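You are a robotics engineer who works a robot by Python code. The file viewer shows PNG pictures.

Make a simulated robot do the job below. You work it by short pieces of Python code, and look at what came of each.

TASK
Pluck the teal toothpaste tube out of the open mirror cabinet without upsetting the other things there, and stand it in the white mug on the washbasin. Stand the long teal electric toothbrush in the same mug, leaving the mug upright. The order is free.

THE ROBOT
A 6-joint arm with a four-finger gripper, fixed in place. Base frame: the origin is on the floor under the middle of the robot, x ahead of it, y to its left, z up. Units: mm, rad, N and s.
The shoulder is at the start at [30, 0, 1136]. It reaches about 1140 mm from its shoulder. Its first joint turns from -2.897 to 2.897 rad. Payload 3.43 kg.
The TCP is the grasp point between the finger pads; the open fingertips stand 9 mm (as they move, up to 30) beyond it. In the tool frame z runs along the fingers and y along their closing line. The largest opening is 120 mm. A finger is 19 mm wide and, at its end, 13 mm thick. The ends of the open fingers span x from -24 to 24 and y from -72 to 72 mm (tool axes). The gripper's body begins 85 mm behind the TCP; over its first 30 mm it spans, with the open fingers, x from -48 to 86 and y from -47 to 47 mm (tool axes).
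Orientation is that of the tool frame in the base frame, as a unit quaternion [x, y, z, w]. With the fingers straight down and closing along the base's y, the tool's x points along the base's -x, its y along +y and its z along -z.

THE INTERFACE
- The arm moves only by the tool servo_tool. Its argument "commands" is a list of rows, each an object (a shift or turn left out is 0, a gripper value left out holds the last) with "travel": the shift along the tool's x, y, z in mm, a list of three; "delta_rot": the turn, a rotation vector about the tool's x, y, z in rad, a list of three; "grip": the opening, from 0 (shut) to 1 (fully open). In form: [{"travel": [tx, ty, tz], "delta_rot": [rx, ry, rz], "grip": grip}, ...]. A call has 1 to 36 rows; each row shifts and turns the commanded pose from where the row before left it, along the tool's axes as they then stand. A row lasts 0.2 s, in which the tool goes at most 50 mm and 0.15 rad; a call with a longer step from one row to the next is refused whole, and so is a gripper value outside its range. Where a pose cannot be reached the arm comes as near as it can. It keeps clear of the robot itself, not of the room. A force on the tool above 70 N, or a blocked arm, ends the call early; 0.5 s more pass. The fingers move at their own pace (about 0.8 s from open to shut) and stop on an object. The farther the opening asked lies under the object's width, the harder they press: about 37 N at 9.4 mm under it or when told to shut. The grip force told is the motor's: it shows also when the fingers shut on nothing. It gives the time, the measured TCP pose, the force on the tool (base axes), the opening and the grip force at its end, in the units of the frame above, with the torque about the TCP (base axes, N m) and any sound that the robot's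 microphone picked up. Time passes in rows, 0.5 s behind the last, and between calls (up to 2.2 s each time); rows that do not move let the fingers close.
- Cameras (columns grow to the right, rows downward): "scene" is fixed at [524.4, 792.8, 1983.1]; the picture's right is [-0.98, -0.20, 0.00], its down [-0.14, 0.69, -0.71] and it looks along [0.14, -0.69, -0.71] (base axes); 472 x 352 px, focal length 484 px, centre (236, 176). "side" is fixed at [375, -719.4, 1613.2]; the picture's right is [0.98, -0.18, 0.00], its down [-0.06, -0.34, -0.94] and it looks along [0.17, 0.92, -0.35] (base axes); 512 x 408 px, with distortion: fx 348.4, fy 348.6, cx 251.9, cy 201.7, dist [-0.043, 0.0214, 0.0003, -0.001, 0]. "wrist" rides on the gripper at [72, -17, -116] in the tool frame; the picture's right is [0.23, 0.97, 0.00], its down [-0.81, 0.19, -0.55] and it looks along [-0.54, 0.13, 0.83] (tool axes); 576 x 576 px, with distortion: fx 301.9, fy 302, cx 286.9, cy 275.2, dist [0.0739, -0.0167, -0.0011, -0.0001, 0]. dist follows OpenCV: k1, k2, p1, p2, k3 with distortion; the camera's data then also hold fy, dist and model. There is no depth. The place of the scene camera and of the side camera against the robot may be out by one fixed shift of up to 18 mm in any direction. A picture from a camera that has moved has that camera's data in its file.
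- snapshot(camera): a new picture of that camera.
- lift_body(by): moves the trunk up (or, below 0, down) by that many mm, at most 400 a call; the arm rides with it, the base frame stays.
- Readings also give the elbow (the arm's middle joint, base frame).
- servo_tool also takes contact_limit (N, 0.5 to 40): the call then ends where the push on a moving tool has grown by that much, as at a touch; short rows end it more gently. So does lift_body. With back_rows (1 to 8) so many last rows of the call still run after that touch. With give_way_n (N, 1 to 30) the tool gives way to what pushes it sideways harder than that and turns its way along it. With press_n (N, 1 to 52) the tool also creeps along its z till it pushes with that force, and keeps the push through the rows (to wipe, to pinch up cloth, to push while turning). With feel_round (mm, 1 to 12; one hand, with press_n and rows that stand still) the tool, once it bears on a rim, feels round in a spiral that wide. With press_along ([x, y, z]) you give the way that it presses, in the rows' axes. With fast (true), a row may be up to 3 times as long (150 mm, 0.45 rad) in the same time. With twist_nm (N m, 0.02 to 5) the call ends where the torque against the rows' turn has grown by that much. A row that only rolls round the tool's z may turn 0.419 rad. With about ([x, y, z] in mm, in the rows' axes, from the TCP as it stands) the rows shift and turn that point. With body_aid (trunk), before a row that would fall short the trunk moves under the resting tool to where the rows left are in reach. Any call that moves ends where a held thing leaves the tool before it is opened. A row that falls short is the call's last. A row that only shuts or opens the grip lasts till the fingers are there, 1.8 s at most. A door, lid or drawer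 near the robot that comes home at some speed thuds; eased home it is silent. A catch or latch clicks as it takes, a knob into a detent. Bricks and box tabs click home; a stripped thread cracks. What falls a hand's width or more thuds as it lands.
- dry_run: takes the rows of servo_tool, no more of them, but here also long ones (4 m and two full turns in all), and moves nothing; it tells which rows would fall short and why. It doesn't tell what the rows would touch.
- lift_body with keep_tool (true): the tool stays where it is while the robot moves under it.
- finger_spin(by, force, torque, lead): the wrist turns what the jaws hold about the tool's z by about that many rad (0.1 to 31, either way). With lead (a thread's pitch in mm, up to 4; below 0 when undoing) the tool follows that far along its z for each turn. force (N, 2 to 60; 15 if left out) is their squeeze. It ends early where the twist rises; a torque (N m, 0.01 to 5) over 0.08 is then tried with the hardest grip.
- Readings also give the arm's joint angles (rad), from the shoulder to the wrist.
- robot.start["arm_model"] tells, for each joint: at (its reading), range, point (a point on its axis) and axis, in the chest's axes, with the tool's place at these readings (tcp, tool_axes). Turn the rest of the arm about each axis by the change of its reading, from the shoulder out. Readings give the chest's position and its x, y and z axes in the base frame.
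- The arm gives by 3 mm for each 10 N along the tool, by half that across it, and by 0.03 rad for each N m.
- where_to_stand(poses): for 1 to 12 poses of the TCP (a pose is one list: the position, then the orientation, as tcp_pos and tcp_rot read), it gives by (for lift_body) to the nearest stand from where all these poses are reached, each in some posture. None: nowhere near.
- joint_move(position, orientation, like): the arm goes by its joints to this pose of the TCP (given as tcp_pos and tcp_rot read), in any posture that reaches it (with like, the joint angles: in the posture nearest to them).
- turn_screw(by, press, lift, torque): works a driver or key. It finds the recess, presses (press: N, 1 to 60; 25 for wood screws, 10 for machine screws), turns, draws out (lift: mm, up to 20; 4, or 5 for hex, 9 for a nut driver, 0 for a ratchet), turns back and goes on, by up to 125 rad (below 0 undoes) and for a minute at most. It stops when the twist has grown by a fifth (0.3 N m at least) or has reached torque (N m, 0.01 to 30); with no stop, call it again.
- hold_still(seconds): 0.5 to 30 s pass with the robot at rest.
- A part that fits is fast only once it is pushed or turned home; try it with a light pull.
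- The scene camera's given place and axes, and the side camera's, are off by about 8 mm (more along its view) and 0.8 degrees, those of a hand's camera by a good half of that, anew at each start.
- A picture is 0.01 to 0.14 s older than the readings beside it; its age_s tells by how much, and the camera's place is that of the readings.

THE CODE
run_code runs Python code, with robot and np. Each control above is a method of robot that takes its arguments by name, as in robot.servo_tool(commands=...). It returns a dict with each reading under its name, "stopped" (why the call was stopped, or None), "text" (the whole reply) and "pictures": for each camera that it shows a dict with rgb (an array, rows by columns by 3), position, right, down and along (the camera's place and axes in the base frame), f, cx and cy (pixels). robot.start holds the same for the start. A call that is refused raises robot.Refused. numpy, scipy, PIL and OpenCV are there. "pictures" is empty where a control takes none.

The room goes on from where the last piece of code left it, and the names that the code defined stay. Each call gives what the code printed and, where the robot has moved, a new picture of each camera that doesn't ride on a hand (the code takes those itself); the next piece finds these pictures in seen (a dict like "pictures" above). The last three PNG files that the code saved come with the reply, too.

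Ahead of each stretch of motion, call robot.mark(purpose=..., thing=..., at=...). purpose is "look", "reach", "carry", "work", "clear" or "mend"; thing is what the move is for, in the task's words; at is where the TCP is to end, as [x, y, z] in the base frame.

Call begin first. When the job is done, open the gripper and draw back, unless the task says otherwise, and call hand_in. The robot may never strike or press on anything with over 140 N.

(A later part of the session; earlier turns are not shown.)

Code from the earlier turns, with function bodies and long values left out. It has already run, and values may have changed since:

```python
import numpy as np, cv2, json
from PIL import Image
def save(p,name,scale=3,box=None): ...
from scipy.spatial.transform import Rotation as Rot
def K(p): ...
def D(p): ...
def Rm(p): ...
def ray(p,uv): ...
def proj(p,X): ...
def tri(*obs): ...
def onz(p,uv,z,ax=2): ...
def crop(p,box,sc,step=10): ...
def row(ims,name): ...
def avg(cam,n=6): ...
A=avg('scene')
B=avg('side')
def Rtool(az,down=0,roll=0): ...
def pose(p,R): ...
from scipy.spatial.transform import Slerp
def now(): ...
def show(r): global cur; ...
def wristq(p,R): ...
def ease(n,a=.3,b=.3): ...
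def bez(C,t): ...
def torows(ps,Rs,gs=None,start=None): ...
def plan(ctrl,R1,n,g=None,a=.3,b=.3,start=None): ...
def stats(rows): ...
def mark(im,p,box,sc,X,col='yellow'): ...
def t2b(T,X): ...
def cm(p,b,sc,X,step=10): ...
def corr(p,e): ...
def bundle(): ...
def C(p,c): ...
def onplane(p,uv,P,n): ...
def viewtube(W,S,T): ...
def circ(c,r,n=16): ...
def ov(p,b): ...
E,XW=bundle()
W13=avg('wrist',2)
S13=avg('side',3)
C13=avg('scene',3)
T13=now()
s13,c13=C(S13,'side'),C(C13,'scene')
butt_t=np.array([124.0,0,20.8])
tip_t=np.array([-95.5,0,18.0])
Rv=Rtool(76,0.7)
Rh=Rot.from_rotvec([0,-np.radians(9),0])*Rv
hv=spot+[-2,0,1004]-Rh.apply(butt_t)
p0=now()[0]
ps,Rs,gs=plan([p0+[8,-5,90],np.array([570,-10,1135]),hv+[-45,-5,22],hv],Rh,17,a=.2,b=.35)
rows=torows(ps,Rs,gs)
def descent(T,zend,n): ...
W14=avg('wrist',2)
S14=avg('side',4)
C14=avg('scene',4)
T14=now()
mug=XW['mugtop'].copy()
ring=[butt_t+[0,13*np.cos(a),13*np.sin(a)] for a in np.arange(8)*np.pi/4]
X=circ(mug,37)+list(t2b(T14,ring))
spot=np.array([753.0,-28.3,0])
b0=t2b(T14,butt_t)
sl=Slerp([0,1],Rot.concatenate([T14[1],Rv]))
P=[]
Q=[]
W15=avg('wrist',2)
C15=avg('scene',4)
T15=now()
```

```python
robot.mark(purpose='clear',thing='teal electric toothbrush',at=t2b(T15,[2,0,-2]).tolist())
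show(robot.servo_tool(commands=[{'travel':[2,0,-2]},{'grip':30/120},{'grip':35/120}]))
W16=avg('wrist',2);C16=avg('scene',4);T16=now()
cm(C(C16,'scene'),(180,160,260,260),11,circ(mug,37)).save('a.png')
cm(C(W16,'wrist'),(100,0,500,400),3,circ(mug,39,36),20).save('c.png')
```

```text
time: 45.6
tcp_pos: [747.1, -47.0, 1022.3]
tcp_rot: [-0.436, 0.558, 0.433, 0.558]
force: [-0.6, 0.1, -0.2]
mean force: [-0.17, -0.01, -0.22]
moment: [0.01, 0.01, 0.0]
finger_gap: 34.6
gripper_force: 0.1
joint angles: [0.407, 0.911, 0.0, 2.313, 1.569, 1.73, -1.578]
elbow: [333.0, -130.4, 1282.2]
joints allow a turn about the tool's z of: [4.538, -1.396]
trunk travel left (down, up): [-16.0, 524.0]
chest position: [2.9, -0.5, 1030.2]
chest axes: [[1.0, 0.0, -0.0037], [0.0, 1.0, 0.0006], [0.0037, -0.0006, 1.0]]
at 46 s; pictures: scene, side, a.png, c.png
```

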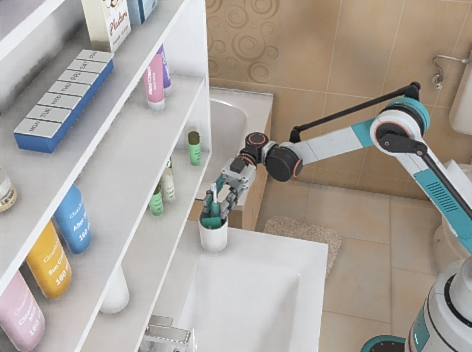

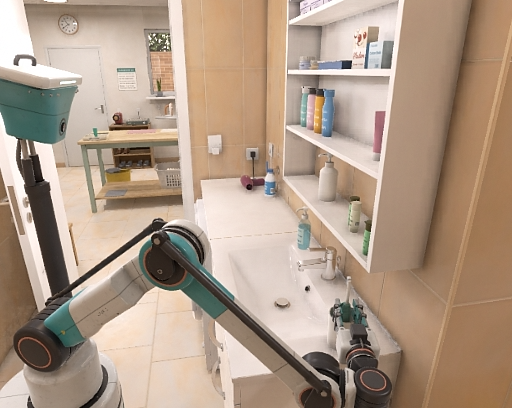

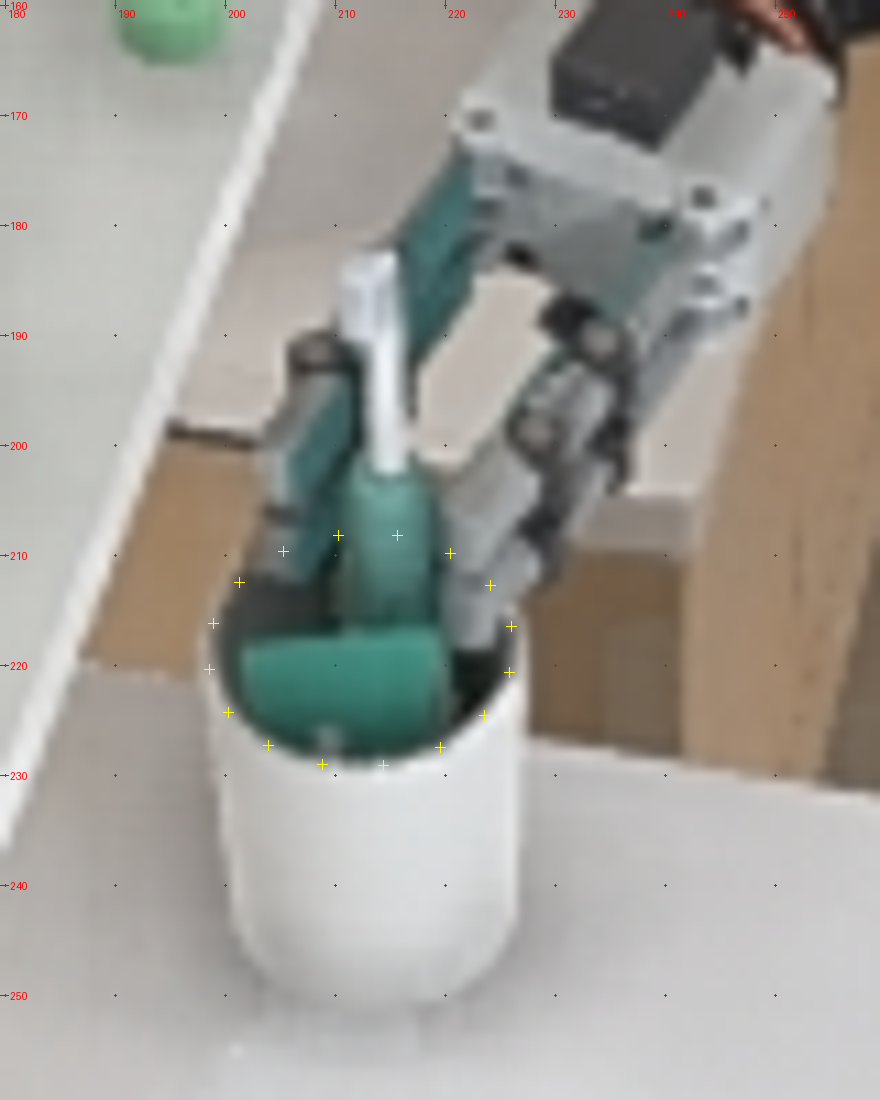

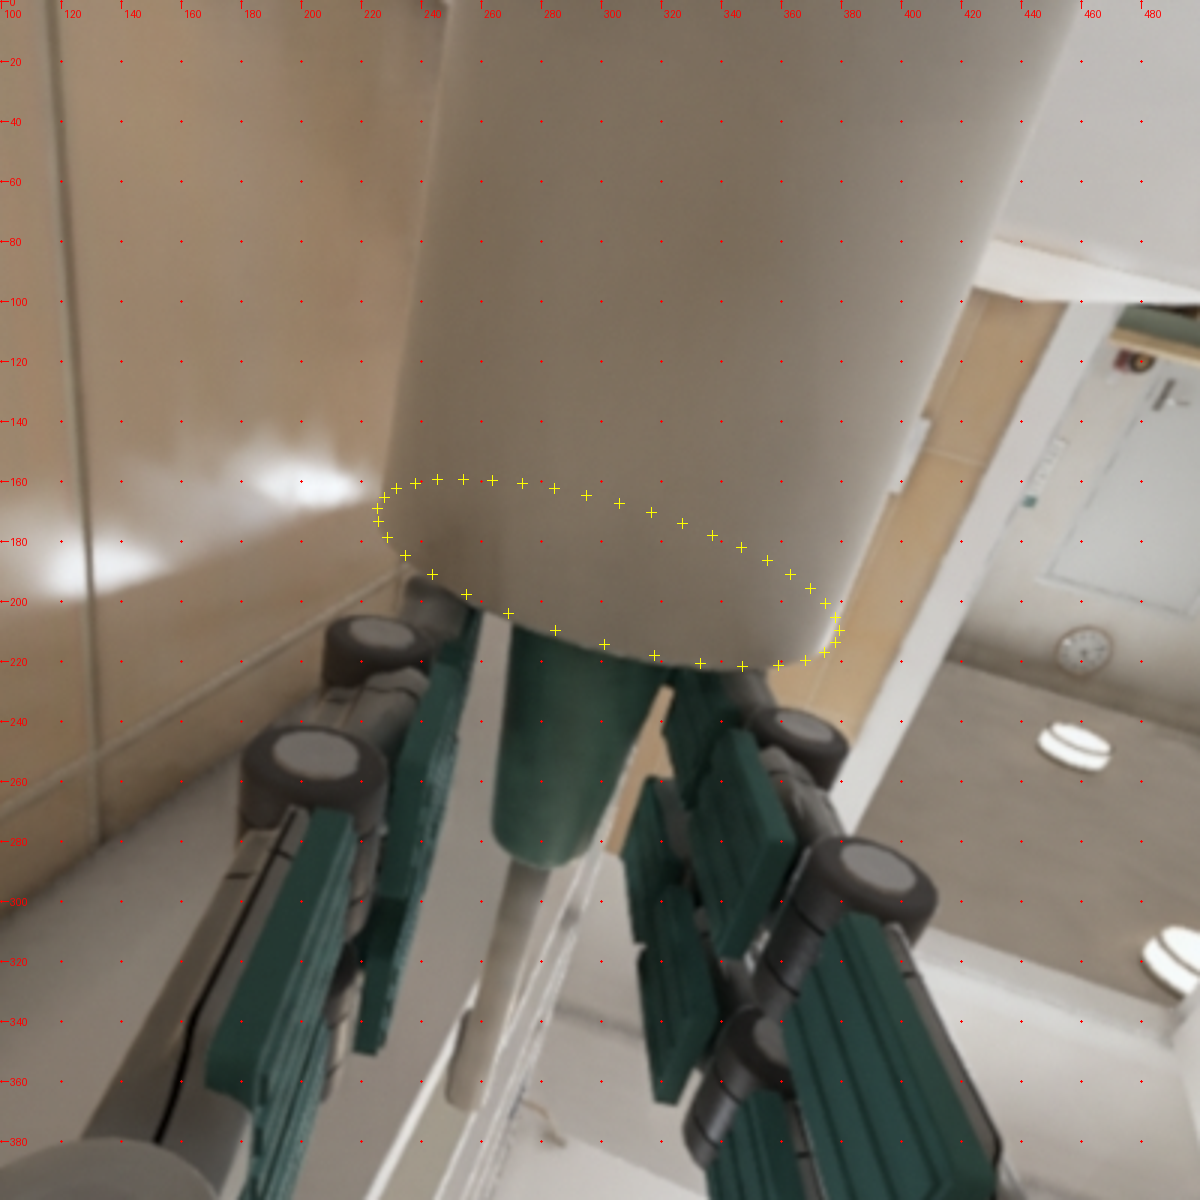

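```python
p0,R0=now();zb=R0.as_matrix()[:,2];end=np.array([595,-110,1100.]);Re=Rtool(58,0)
n=12;ts=ease(n,.3,.35);sl=Slerp([0,1],Rot.concatenate([R0,Re]))
ps=[bez([p0,p0-55*zb+[0,0,14],p0-100*zb+[0,0,35],end],t) for t in ts]
Rs=[sl(min(1,u)) for u in np.r_[np.zeros(3),ease(n-3)]]
gs=list(np.array([39,44,50,58,70,85,100,112,120,120,120,120])/120)
rows=torows(ps,Rs,gs);stats(rows)
print([R0.inv().apply(p-p0).round(0) for p in ps[:5]])
dr=robot.dry_run(commands=rows)['text'];print(dr);assert 'every row' in dr
robot.mark(purpose='clear',thing='teal electric toothbrush',at=end.tolist())
show(robot.servo_tool(commands=rows))
S17=avg('side',4);C17=avg('scene',4)
row([cm(C(S17,'side'),(305,265,385,360),10,circ(mug,37)),cm(C(C17,'scene'),(180,165,260,260),10,circ(mug,37))],'a.png')
row([crop(B,(275,0,430,290),3,1000),crop(S17,(275,0,430,290),3,1000)],'b.png')
d1=np.abs(S17['rgb'].astype(int)-B['rgb']).max(2);d2=np.abs(C17['rgb'].astype(int)-A['rgb']).max(2)
row([Image.fromarray(np.clip(d*3,0,255).astype(np.uint8)).resize((int(d.shape[1]*1.7),int(d.shape[0]*1.7))) for d in(d1,d2)],'c.png')
```

```text
12 rows; max 28.5 0.044
[array([-1., -0., -4.]), array([ -4.,   0., -14.]), array([ -9.,   1., -29.]), array([-15.,   3., -45.]), array([-21.,   9., -59.])]
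every row is in reach
time: 48.5
tcp_pos: [594.5, -110.2, 1099.8]
tcp_rot: [-0.343, 0.62, 0.343, 0.617]
force: [0.6, 0.6, -0.1]
moment: [0.01, 0.04, -0.02]
finger_gap: 119.6
gripper_force: 0.1
joint angles: [0.63, 0.478, 0.0, 2.454, 1.567, 1.642, -1.571]
elbow: [183.4, -115.1, 1401.0]
joints allow a turn about the tool's z of: [4.538, -1.396]
trunk travel left (down, up): [-16.0, 524.0]
chest position: [2.8, -0.3, 1029.5]
chest axes: [[1.0, 0.0, -0.0026], [0.0, 1.0, 0.0007], [0.0026, -0.0007, 1.0]]
at 48 s; pictures: scene, side, a.png, b.png, c.png
```

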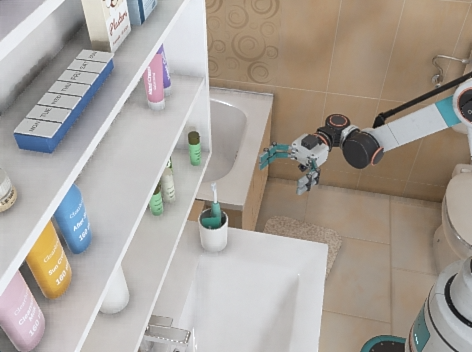

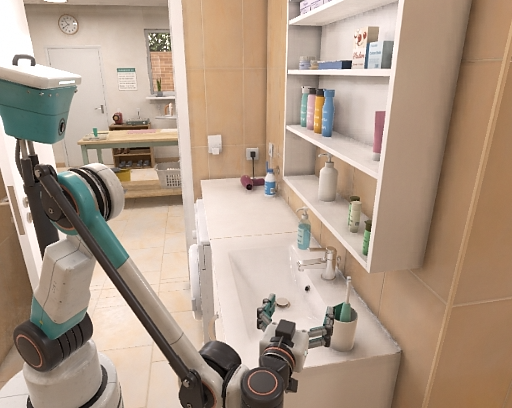

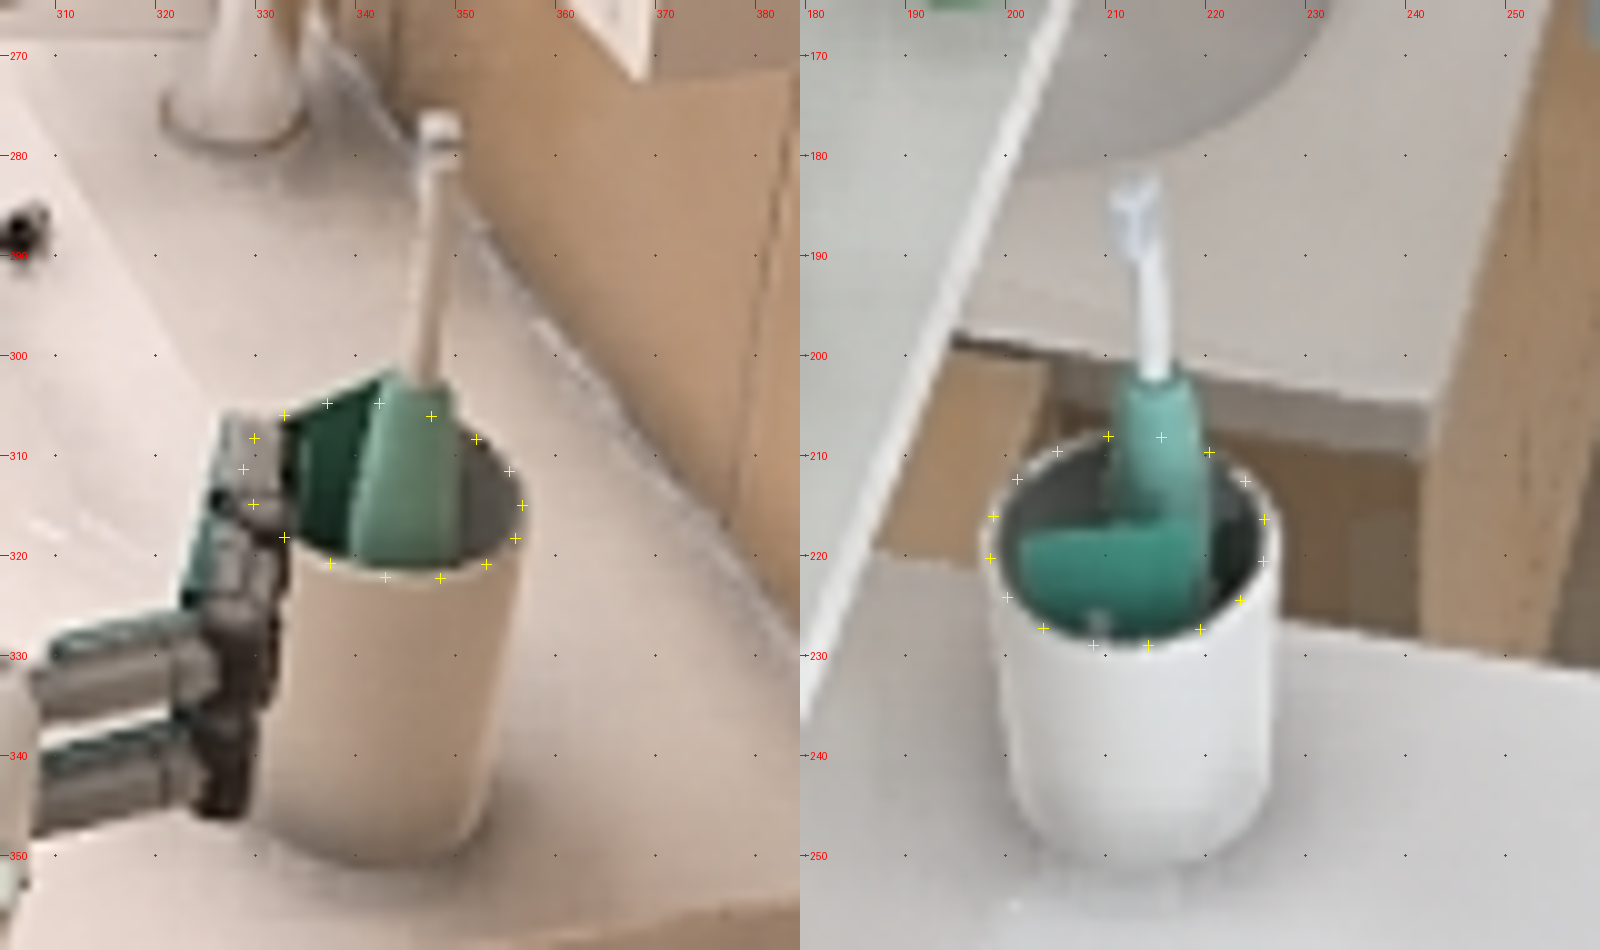

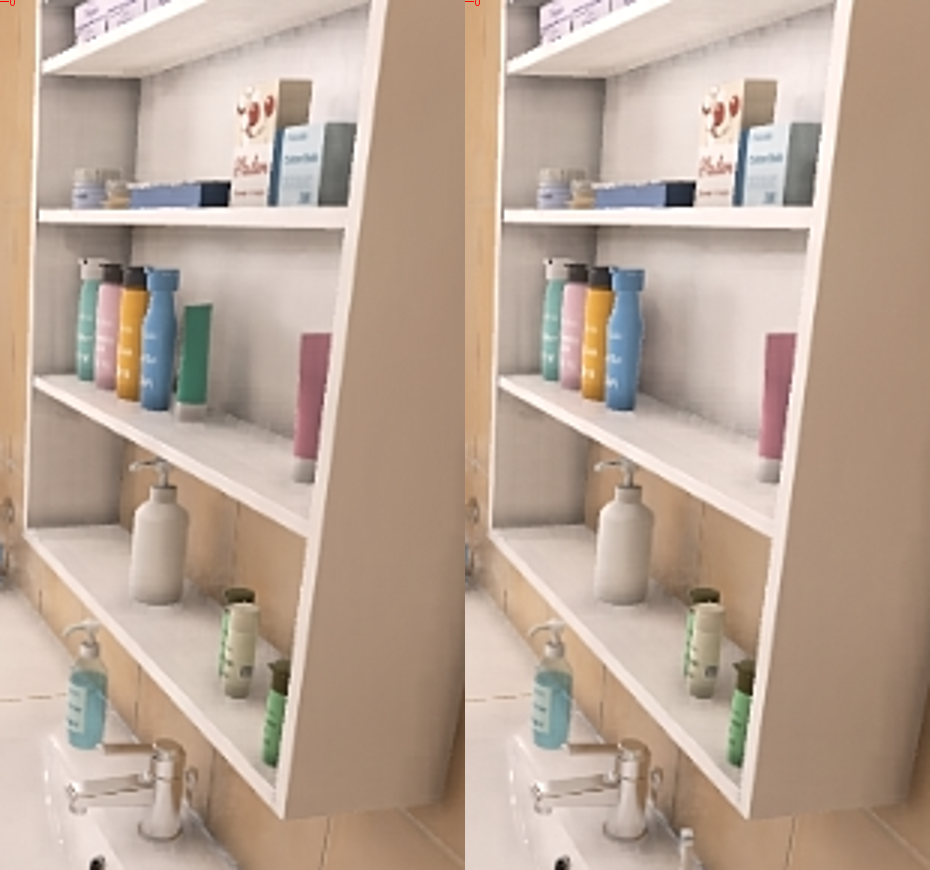

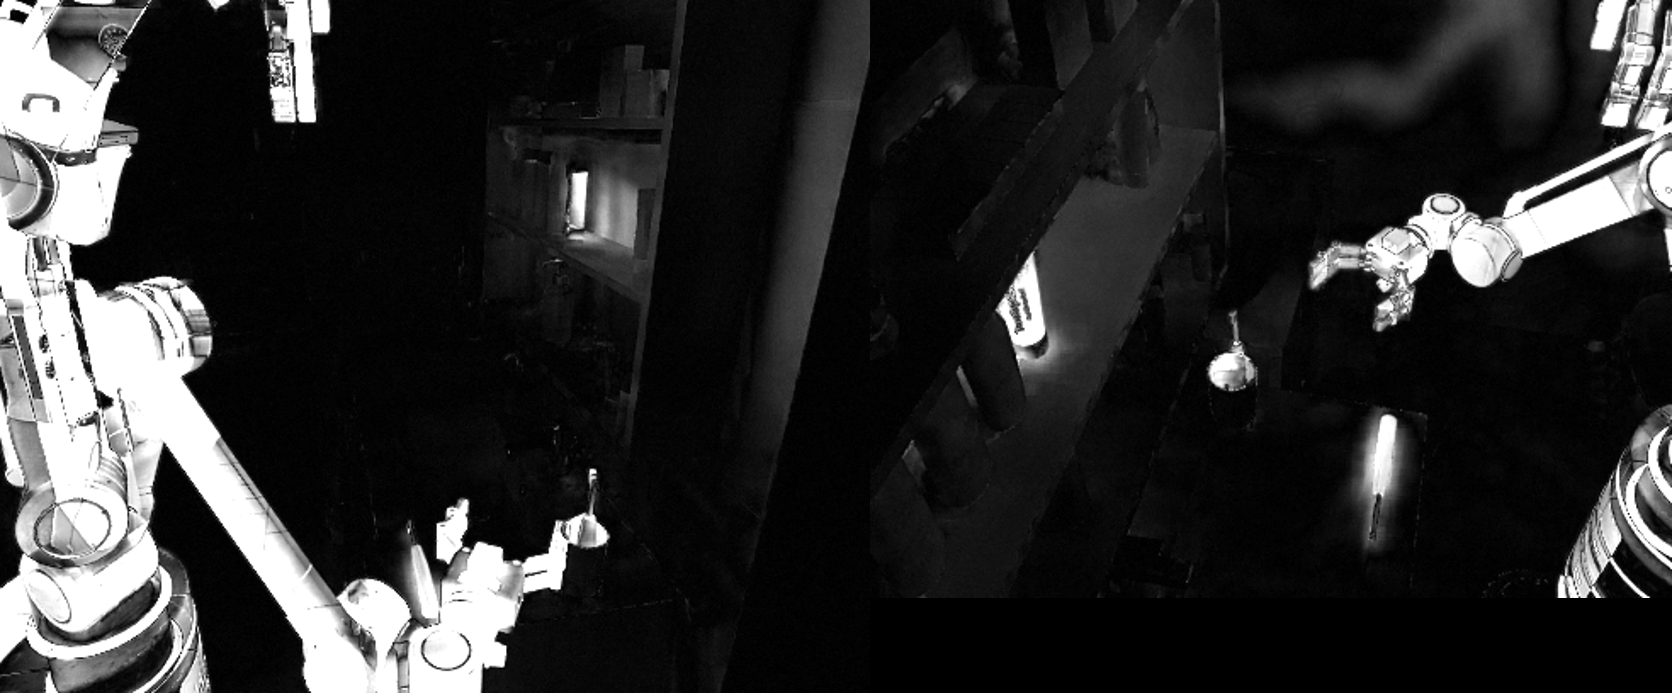

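Request:
hand_in()

```text
Handed in.
```

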